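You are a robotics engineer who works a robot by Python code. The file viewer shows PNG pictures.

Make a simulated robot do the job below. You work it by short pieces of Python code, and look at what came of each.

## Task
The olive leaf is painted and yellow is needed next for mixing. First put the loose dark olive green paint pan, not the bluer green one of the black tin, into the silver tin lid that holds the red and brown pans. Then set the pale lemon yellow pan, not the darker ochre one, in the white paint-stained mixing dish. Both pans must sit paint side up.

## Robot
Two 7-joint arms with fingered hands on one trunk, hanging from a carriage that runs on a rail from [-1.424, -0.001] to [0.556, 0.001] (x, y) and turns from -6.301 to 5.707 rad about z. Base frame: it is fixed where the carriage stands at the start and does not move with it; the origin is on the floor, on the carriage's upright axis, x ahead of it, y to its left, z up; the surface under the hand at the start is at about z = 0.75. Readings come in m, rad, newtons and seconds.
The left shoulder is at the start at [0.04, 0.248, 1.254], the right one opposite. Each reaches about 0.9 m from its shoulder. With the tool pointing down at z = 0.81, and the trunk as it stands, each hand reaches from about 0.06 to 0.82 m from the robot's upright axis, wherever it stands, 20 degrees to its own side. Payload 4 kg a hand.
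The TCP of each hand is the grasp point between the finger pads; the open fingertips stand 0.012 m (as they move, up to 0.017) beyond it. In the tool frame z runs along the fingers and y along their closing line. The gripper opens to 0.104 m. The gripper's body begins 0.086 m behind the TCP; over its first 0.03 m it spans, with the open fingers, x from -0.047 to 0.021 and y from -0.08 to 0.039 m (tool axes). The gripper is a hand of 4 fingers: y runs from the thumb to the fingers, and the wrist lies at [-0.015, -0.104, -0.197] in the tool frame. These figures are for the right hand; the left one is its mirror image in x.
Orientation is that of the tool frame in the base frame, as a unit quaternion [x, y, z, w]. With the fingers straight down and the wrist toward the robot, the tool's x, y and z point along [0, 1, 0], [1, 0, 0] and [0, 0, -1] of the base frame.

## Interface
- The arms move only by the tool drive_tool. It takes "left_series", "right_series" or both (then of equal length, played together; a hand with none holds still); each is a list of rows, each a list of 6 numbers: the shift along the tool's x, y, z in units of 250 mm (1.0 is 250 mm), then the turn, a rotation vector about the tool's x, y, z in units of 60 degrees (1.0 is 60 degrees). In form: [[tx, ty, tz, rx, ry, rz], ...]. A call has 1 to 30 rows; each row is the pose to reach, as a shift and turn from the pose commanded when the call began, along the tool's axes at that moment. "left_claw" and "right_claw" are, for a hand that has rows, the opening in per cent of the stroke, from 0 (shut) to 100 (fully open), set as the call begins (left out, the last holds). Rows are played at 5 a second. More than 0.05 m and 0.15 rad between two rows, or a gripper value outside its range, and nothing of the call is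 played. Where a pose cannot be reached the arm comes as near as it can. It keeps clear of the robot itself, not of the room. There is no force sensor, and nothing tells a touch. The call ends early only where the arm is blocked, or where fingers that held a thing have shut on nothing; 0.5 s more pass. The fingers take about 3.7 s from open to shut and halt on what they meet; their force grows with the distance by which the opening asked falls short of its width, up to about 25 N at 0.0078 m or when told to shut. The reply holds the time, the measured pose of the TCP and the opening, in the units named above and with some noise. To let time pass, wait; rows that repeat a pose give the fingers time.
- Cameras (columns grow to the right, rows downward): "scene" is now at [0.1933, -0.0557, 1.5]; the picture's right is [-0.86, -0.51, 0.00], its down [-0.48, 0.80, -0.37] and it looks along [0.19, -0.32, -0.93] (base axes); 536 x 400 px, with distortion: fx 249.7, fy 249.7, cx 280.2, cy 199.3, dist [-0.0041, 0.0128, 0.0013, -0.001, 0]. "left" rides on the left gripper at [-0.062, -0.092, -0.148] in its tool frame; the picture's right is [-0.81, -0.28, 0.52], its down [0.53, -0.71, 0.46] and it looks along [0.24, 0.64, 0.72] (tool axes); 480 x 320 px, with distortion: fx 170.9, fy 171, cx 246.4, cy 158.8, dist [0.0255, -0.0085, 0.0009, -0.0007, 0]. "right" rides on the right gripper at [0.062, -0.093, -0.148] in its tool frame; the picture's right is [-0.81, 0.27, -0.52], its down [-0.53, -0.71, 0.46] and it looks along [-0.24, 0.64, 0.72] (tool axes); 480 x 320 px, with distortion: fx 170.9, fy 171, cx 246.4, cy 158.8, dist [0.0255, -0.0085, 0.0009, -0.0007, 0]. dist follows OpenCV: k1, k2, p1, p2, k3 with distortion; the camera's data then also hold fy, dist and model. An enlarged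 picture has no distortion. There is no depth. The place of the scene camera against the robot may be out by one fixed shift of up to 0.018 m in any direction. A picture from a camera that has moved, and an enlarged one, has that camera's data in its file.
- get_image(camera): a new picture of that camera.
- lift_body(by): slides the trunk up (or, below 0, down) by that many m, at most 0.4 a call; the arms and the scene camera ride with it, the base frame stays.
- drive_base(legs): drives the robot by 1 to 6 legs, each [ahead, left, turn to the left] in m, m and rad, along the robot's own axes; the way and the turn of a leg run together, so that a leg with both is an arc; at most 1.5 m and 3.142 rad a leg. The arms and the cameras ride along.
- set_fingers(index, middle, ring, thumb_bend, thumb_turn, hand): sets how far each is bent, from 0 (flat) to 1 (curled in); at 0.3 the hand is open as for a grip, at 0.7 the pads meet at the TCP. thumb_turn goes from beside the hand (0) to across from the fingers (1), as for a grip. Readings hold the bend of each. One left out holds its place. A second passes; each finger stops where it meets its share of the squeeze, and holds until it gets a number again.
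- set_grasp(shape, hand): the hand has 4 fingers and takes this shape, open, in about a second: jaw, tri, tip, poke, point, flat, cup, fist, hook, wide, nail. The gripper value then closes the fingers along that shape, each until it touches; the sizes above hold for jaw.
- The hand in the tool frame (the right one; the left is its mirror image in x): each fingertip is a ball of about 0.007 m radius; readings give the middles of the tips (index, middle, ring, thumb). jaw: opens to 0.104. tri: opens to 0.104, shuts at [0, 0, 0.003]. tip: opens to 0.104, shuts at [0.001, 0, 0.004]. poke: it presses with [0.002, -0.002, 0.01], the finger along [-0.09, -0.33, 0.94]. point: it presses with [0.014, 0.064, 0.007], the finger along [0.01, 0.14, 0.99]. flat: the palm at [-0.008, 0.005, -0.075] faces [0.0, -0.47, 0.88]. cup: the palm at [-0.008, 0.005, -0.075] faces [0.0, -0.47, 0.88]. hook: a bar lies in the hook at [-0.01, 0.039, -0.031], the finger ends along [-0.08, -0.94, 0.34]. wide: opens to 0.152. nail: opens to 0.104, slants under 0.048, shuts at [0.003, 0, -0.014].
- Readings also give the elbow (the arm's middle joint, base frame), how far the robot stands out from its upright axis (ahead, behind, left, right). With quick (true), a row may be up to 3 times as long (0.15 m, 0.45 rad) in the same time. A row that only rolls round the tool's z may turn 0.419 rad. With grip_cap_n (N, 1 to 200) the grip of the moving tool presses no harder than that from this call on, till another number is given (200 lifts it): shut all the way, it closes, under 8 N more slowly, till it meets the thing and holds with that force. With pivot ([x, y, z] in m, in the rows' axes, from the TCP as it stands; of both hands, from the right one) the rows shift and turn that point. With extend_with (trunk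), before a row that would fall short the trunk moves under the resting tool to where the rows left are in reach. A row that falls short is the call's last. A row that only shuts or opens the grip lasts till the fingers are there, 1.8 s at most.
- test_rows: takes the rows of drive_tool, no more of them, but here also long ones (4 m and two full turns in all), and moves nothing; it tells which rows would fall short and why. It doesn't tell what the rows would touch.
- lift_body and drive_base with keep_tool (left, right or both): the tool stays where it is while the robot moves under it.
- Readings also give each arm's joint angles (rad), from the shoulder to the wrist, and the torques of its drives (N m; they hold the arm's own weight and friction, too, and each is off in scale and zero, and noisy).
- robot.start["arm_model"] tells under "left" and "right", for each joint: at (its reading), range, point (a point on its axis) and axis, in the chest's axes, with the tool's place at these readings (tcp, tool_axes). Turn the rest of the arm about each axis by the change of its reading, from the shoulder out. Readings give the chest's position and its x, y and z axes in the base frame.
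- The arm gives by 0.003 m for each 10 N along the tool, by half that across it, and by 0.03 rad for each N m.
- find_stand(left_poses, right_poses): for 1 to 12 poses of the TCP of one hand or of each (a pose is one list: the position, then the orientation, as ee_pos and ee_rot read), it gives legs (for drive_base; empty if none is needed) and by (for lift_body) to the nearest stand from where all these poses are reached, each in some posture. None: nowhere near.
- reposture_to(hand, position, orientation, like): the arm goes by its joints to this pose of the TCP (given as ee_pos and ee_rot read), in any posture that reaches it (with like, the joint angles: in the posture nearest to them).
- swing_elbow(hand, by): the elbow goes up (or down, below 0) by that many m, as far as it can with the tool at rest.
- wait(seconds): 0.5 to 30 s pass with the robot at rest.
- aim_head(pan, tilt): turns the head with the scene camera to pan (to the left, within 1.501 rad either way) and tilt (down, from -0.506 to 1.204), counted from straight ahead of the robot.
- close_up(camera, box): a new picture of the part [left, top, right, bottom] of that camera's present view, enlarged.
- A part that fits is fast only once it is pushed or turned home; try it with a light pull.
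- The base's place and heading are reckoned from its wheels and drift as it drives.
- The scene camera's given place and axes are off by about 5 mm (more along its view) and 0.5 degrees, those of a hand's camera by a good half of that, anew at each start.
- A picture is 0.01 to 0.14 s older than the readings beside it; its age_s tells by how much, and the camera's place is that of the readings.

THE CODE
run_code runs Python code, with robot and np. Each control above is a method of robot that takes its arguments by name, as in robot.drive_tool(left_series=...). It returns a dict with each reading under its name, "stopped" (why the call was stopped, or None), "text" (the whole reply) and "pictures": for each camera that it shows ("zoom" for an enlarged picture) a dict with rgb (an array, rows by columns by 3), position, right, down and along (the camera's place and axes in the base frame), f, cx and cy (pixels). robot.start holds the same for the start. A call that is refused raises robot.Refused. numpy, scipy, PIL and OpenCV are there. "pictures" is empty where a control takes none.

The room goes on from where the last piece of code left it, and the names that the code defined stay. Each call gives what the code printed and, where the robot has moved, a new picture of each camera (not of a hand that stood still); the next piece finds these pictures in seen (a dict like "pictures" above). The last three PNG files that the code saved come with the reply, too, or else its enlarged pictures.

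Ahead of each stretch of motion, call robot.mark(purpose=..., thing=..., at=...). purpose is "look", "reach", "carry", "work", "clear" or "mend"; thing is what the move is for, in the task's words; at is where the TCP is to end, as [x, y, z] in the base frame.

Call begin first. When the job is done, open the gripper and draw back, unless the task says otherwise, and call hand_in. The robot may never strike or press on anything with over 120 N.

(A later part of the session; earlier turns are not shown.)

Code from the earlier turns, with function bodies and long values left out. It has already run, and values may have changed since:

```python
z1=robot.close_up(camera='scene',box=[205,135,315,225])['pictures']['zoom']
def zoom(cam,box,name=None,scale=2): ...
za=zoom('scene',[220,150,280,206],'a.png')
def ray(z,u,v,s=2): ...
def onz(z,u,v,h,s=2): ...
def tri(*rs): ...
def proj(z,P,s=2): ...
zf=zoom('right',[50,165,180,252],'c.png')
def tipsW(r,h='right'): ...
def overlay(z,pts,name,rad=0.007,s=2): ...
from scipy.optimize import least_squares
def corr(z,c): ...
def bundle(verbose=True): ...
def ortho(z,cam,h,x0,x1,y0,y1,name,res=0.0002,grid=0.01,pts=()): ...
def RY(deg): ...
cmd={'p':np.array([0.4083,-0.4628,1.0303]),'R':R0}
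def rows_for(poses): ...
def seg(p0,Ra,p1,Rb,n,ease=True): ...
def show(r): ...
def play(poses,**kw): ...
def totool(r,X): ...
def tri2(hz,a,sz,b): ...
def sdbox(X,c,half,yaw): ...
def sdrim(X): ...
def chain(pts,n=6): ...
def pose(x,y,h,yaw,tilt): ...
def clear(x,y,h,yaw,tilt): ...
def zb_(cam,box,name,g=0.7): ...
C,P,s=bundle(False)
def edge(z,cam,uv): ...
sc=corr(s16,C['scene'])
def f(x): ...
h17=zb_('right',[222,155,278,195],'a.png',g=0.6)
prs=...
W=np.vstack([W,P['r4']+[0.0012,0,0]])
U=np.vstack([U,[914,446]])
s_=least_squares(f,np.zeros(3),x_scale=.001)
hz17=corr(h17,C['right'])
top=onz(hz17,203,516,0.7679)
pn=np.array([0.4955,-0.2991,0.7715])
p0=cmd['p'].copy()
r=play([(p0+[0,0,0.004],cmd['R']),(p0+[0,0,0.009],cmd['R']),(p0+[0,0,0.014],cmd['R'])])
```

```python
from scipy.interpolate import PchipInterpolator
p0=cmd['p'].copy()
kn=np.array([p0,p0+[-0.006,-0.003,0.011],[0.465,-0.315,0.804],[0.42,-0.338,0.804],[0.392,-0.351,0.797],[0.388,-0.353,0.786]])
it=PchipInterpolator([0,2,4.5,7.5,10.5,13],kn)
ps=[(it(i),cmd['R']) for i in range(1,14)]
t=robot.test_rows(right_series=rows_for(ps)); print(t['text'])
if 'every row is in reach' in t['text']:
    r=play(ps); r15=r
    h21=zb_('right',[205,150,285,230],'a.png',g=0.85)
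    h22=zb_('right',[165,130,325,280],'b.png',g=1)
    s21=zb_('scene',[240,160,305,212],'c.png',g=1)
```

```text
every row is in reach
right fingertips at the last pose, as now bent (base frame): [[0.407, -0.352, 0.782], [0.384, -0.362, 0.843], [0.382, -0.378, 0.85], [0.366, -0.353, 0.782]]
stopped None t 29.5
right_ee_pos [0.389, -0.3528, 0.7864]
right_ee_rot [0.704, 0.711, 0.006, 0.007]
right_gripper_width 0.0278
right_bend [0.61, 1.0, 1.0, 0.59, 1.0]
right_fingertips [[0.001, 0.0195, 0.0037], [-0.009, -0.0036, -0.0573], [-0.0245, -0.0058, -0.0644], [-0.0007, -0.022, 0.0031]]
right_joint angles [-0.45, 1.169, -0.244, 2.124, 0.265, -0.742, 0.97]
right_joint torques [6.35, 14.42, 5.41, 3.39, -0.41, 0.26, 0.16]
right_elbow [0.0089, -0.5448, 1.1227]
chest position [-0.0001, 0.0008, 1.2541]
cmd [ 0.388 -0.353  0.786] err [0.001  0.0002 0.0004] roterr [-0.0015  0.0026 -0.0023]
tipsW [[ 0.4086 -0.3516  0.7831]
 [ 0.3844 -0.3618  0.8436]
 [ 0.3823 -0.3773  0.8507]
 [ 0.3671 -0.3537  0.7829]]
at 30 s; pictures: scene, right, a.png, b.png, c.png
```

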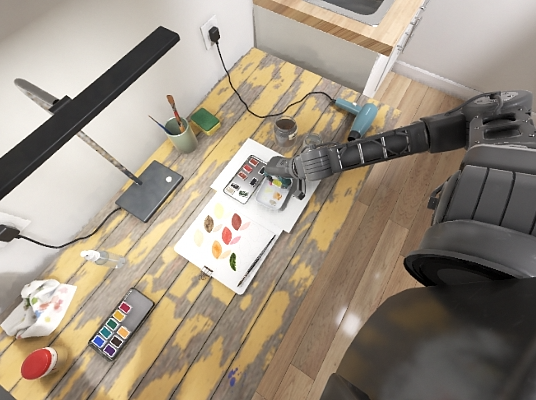

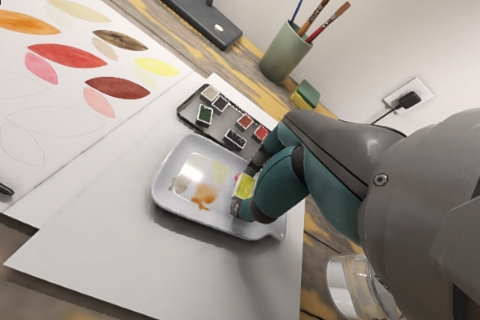

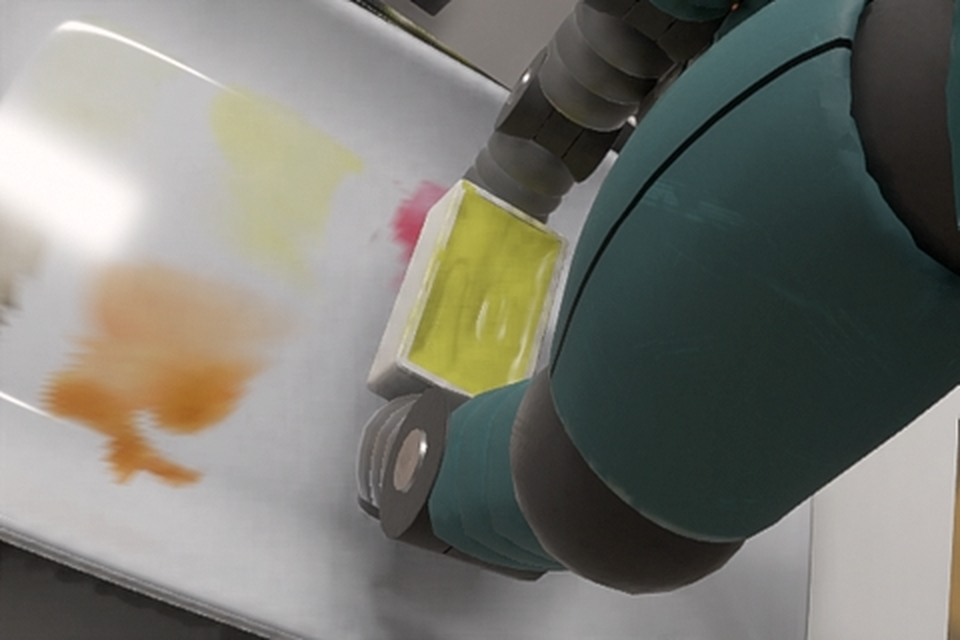

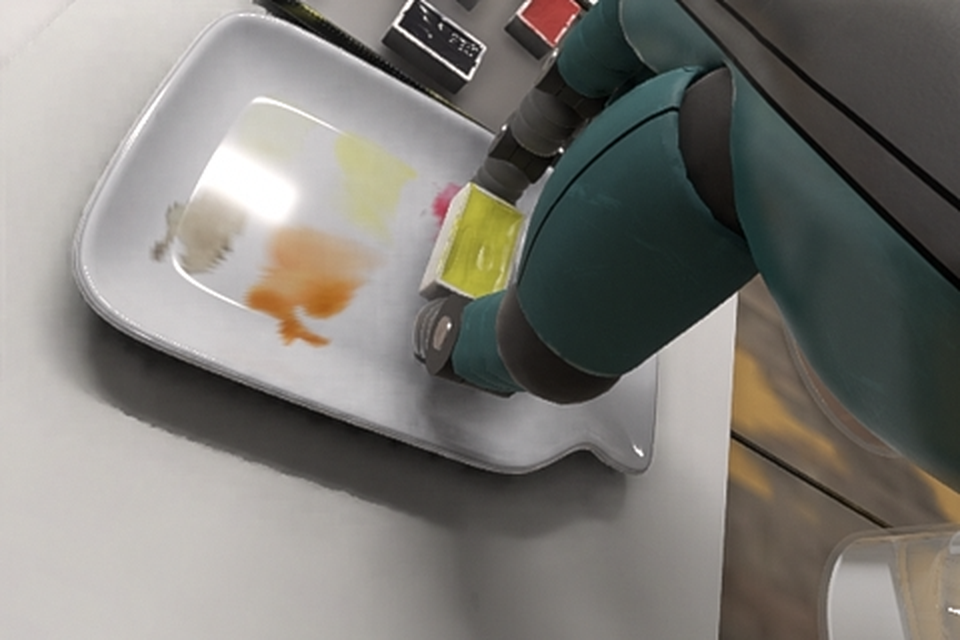

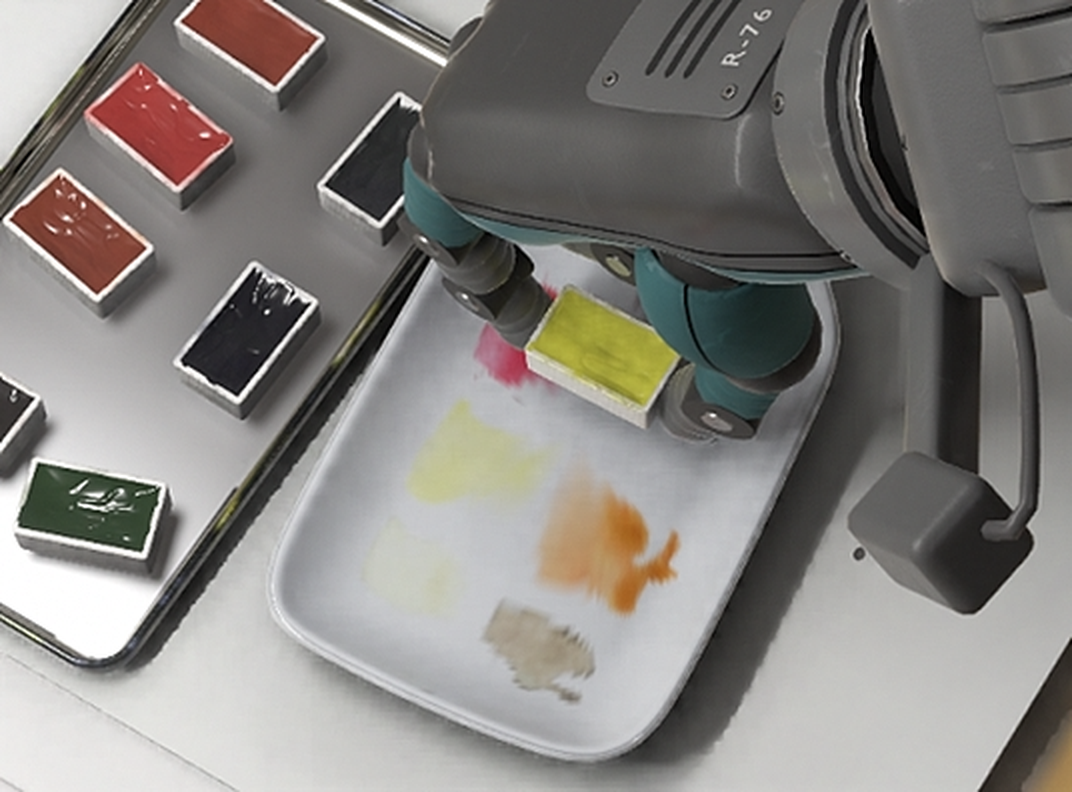

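```python
for nm,a,b in [('orange tip',(202,477),(677,529)),('yellow tip',(361,168),(467,399)),('notch',(137,413),(634,569)),('orange t2',(120,485),(677,578)),('y4',(463,178),(523,348)),('y3',(396,362),(645,412)),('y1',(569,241),(569,285)),('y3 bottom',(366,385),(646,428))]:
    x,e=tri2(h21,a,s21,b); print(nm,x,np.array(e))
```

```text
orange tip [ 0.3588 -0.333   0.7635] [0.0003 0.0003]
yellow tip [ 0.414  -0.336   0.7619] [0.0006 0.0006]
notch [ 0.3629 -0.3219  0.7603] [0.0003 0.0003]
orange t2 [ 0.3535 -0.3241  0.7618] [0. 0.]
y4 [ 0.4033 -0.3432  0.7869] [0.0003 0.0003]
y3 [ 0.3735 -0.3438  0.7867] [0.0004 0.0004]
y1 [ 0.4021 -0.3602  0.7891] [0.0001 0.0001]
y3 bottom [ 0.3734 -0.3441  0.7782] [0.0004 0.0004]
at 30 s; pictures: none, as the robot has not moved
```

```python
r=play(seg(cmd['p'],cmd['R'],[0.3895,-0.353,0.774],cmd['R'],4)); r16=r
h23=zb_('right',[205,150,285,230],'a.png',g=0.85)
s23=zb_('scene',[240,160,305,212],'b.png',g=1)
```

```text
stopped None t 30.6
right_ee_pos [0.3894, -0.3527, 0.7759]
right_ee_rot [0.704, 0.711, 0.006, 0.007]
right_gripper_width 0.0276
right_bend [0.61, 1.0, 1.0, 0.59, 1.0]
right_fingertips [[0.0008, 0.0189, 0.0043], [-0.009, -0.0036, -0.0573], [-0.0245, -0.0058, -0.0644], [-0.0007, -0.022, 0.0031]]
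right_joint angles [-0.429, 1.14, -0.269, 2.096, 0.253, -0.731, 0.953]
right_joint torques [4.96, 13.3, 4.31, 2.38, -0.25, 0.11, 0.11]
right_elbow [0.0083, -0.5396, 1.1113]
chest position [-0.0001, 0.0005, 1.2542]
cmd [ 0.3895 -0.353   0.774 ] err [-0.0001  0.0003  0.0019] roterr [-0.0015  0.0026 -0.0023]
tipsW [[ 0.4084 -0.3517  0.7719]
 [ 0.3848 -0.3617  0.8331]
 [ 0.3827 -0.3772  0.8402]
 [ 0.3675 -0.3536  0.7724]]
at 31 s; pictures: scene, right, a.png, b.png
```

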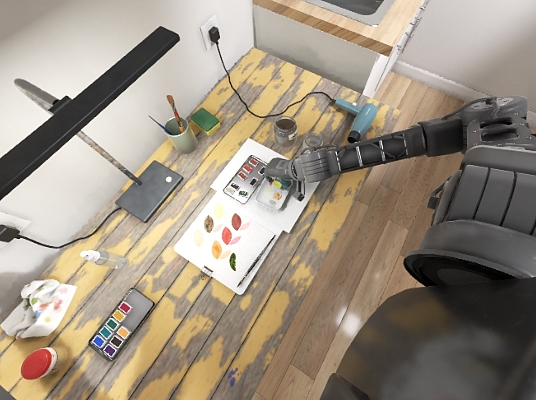

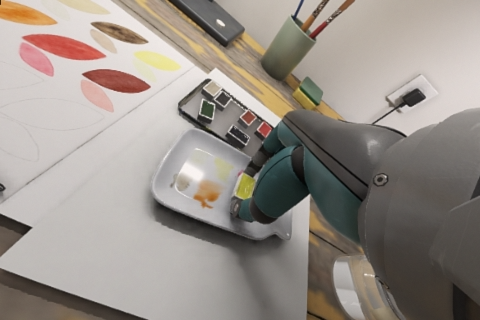

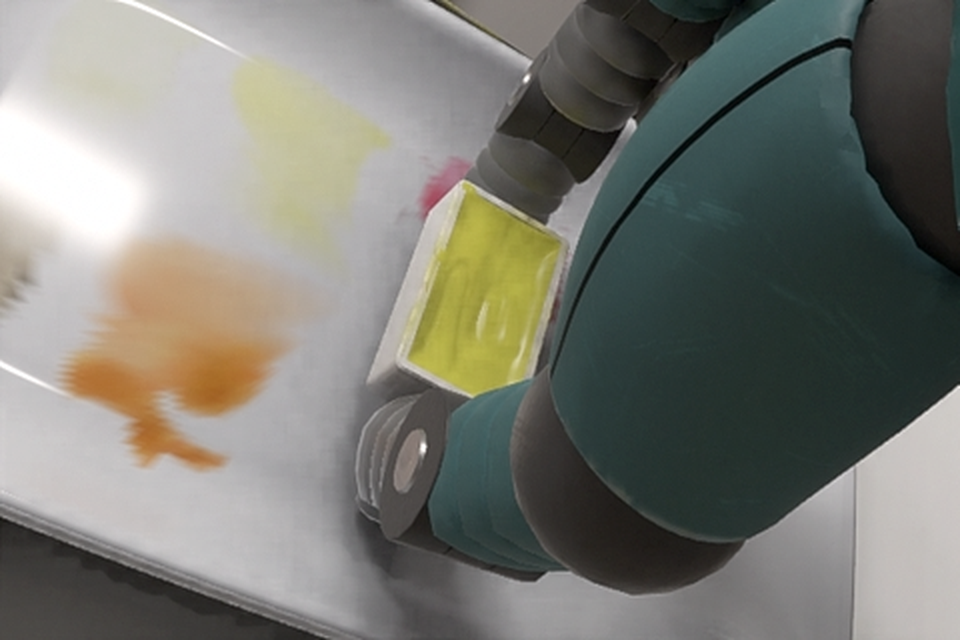

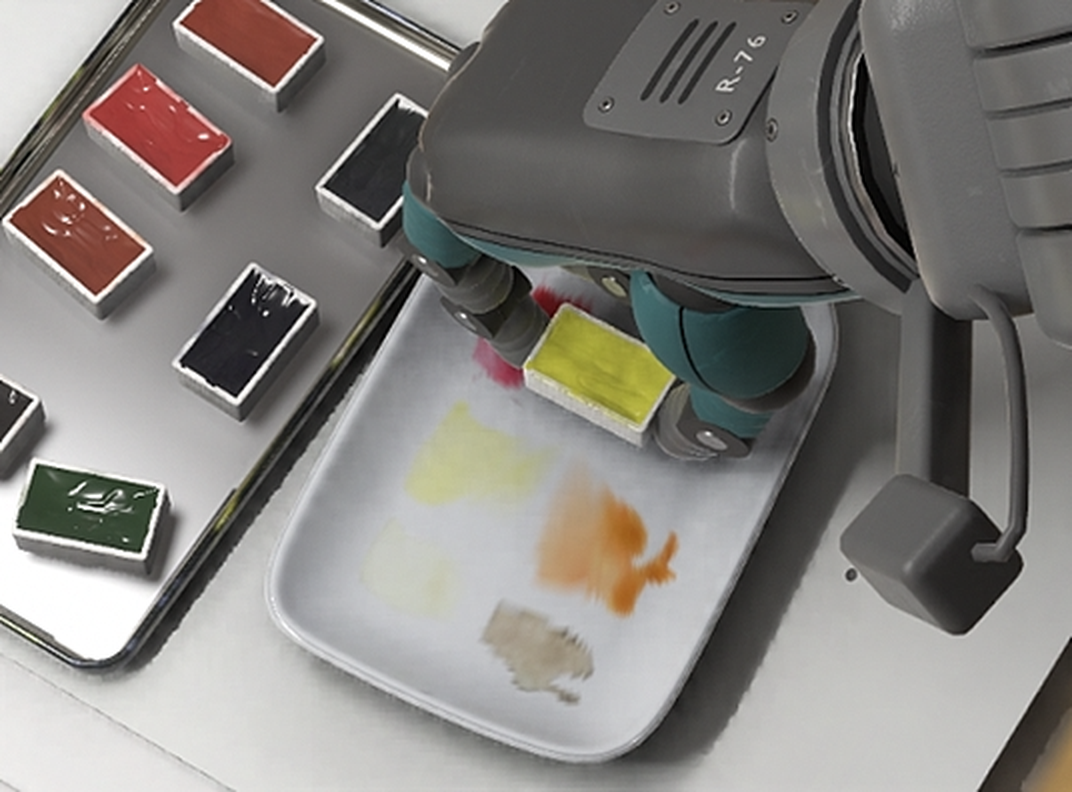

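```python
robot.mark(purpose='clear',thing='pale lemon yellow pan',at=[0.37,-0.39,0.92])
r=play([(cmd['p']+[0,0,0.002],cmd['R'])]*4,right_claw=36); r17=r
h24=zb_('right',[205,150,285,230],'a.png',g=0.85)
s24=zb_('scene',[240,160,305,212],'b.png',g=1)
```

```text
stopped None t 31.5
right_ee_pos [0.3896, -0.3527, 0.776]
right_ee_rot [0.704, 0.711, 0.007, 0.008]
right_gripper_width 0.0357
right_bend [0.57, 1.0, 1.0, 0.56, 1.0]
right_fingertips [[0.0008, 0.0241, 0.0038], [-0.009, -0.0036, -0.0573], [-0.0245, -0.0058, -0.0644], [0.0002, -0.0267, 0.0026]]
right_joint angles [-0.431, 1.14, -0.267, 2.096, 0.253, -0.731, 0.953]
right_joint torques [4.62, 13.6, 5.25, 3.23, -0.37, 0.16, 0.18]
right_elbow [0.0083, -0.5396, 1.1113]
chest position [-0.0, 0.0008, 1.2541]
cmd [ 0.3895 -0.353   0.776 ] err [0.0001 0.0003 0.    ] roterr [-0.0015 -0.0003 -0.0023]
tipsW [[ 0.4138 -0.3517  0.7727]
 [ 0.3849 -0.3617  0.8332]
 [ 0.3827 -0.3772  0.8403]
 [ 0.363  -0.3528  0.7728]]
at 32 s; pictures: scene, right, a.png, b.png
```

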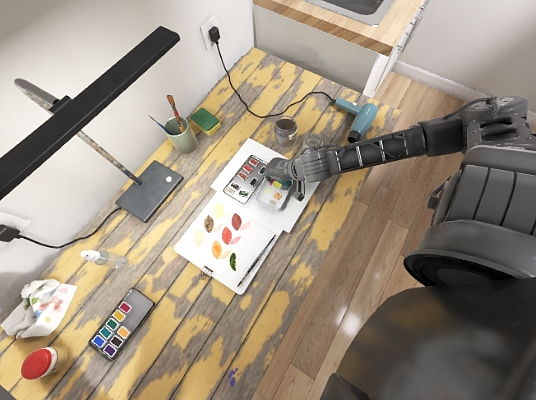

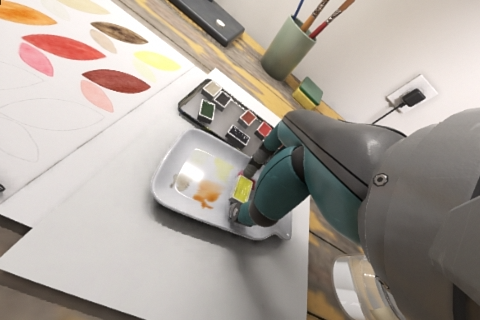

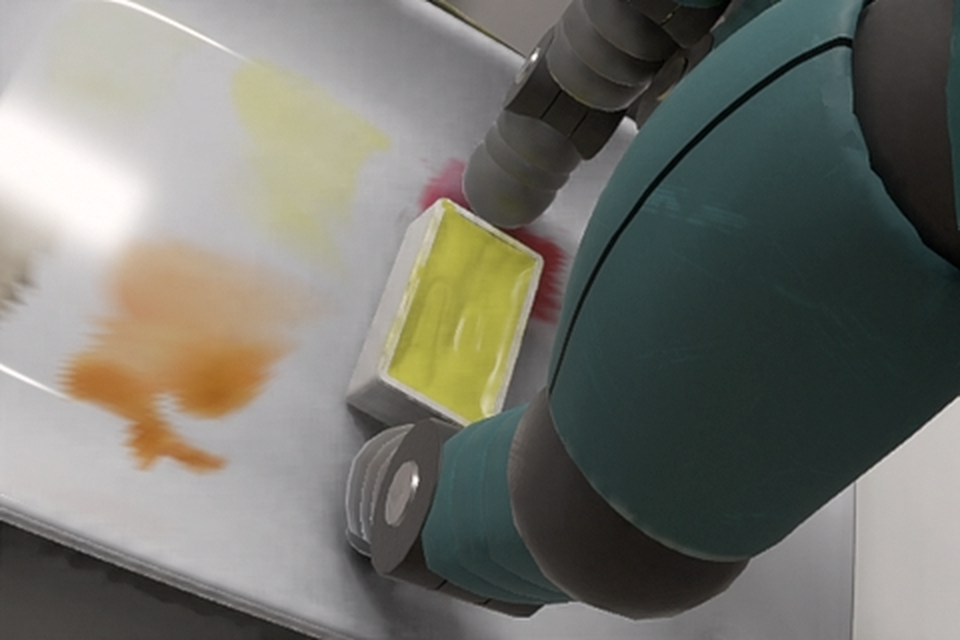

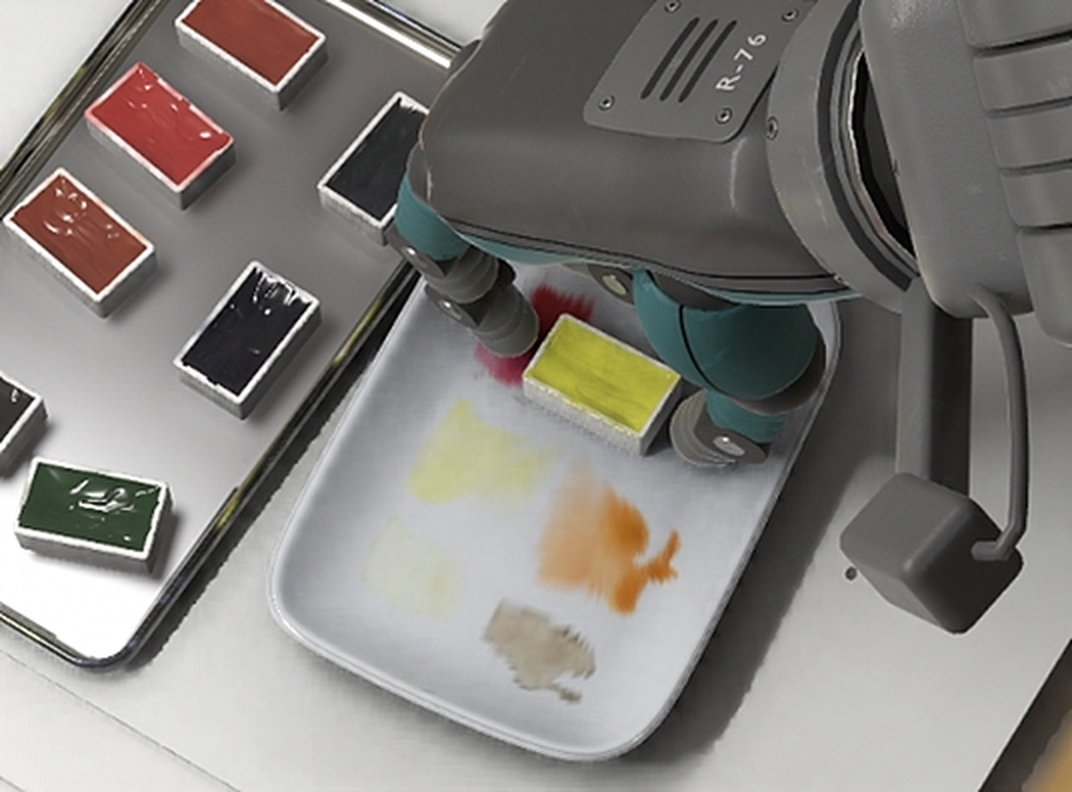

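```python
p0=cmd['p'].copy()
r=play([(p0+[0,0,0.008],cmd['R']),(p0+[0,0,0.026],cmd['R'])])
ps=seg(cmd['p'],cmd['R'],[0.39,-0.41,0.93],RY(0),8)
robot.mark(purpose='clear',thing='pale lemon yellow pan',at=[0.39,-0.41,0.93])
t=robot.test_rows(right_series=rows_for(ps)); print(t['text'])
if 'every row is in reach' in t['text']:
    r=play(ps,right_claw=100)
    zb_('scene',[205,135,315,225],'a.png',g=1)
    zb_('right',[90,130,240,250],'b.png',g=1)
```

```text
stopped None t 32.4
right_ee_pos [0.3887, -0.3546, 0.8025]
right_ee_rot [0.704, 0.711, 0.007, 0.008]
right_gripper_width 0.0384
right_bend [0.56, 0.94, 0.96, 0.55, 1.0]
right_fingertips [[0.0001, 0.0253, 0.003], [-0.0094, -0.0039, -0.049], [-0.0249, -0.0067, -0.0568], [0.0001, -0.0279, 0.0029]]
right_joint angles [-0.492, 1.218, -0.19, 2.166, 0.293, -0.754, 0.993]
right_joint torques [6.32, 13.82, 5.18, 2.88, -0.29, 0.27, 0.15]
right_elbow [0.0117, -0.5506, 1.1351]
chest position [-0.0001, 0.0008, 1.2541]
cmd [ 0.3895 -0.353   0.802 ] err [-0.0008 -0.0016  0.0005] roterr [-0.0015 -0.0003 -0.0023]
tipsW [[ 0.4141 -0.3543  0.8   ]
 [ 0.3839 -0.364   0.8514]
 [ 0.381  -0.3795  0.8592]
 [ 0.3609 -0.3548  0.799 ]]
every row is in reach
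right fingertips at the last pose, as now bent (base frame): [[0.415, -0.41, 0.926], [0.386, -0.419, 0.979], [0.383, -0.435, 0.987], [0.363, -0.41, 0.927]]
stopped None t 34.4
right_ee_pos [0.3898, -0.4111, 0.9298]
right_ee_rot [0.707, 0.707, 0.0, 0.001]
right_gripper_width 0.0934
right_bend [0.31, 0.93, 0.95, 0.33, 0.97]
right_fingertips [[-0.0001, 0.0574, 0.0018], [-0.0093, -0.0041, -0.0466], [-0.0254, -0.0068, -0.0547], [-0.0001, -0.0591, 0.0016]]
right_joint angles [-0.862, 1.084, 0.599, 2.318, 0.824, -0.972, 0.515]
right_joint torques [3.06, 12.43, 5.66, 2.54, -0.34, 0.34, 0.22]
right_elbow [-0.0494, -0.5421, 1.1472]
chest position [-0.0001, 0.0002, 1.2528]
cmd [ 0.39 -0.41  0.93] err [-0.0002 -0.0011 -0.0002] roterr [-0.0014 -0.0014  0.    ]
tipsW [[ 0.4472 -0.4112  0.9281]
 [ 0.3856 -0.4203  0.9764]
 [ 0.3829 -0.4364  0.9845]
 [ 0.3307 -0.4112  0.9281]]
at 35 s; pictures: scene, right, a.png, b.png
```

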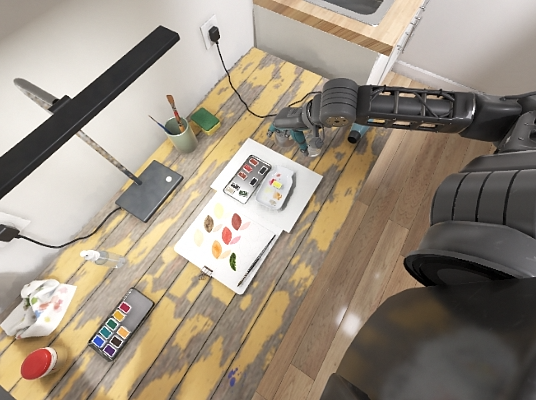

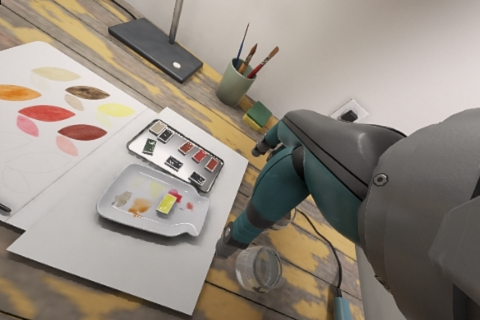

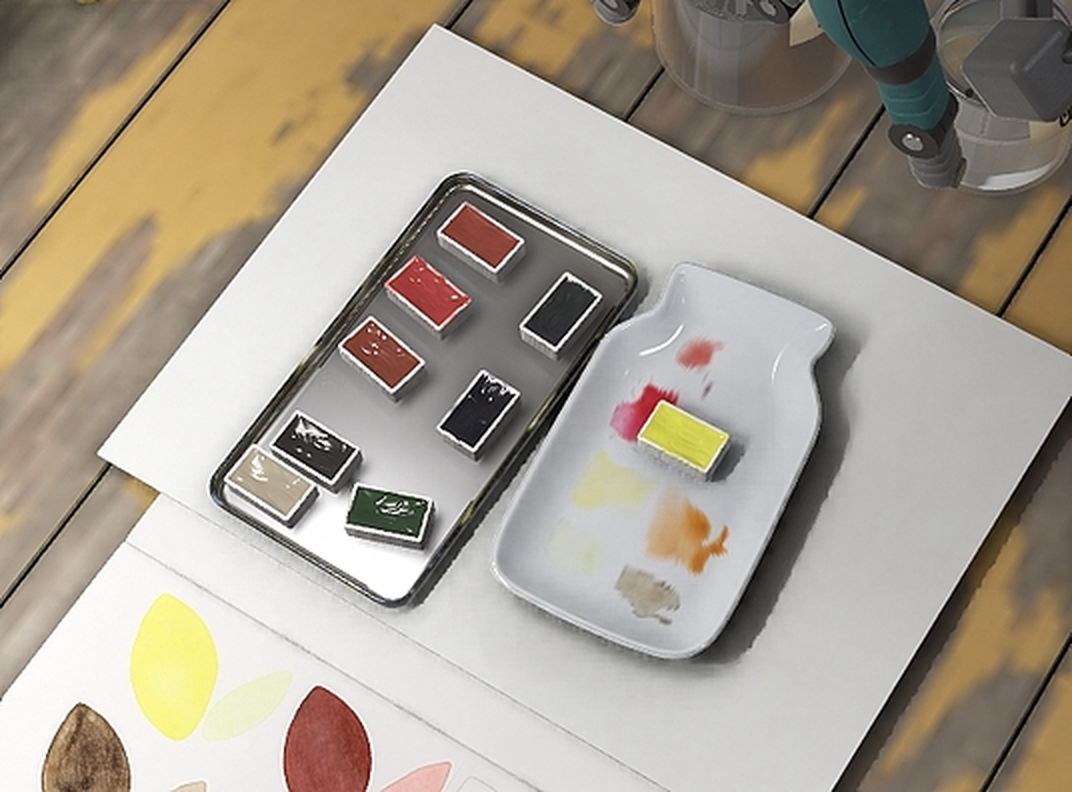

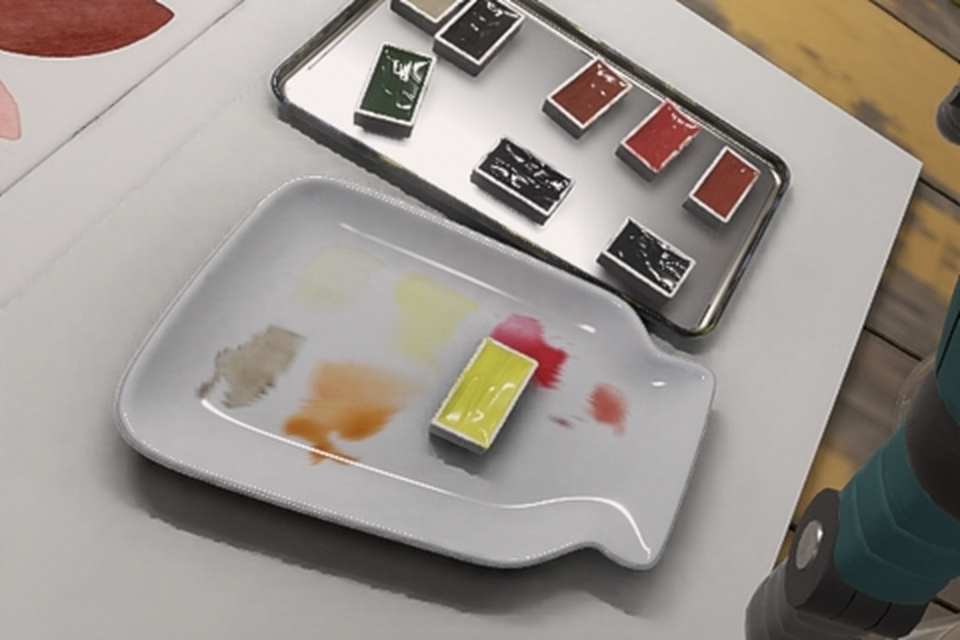

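Request:
hand_in()

```text
Handed in.
```

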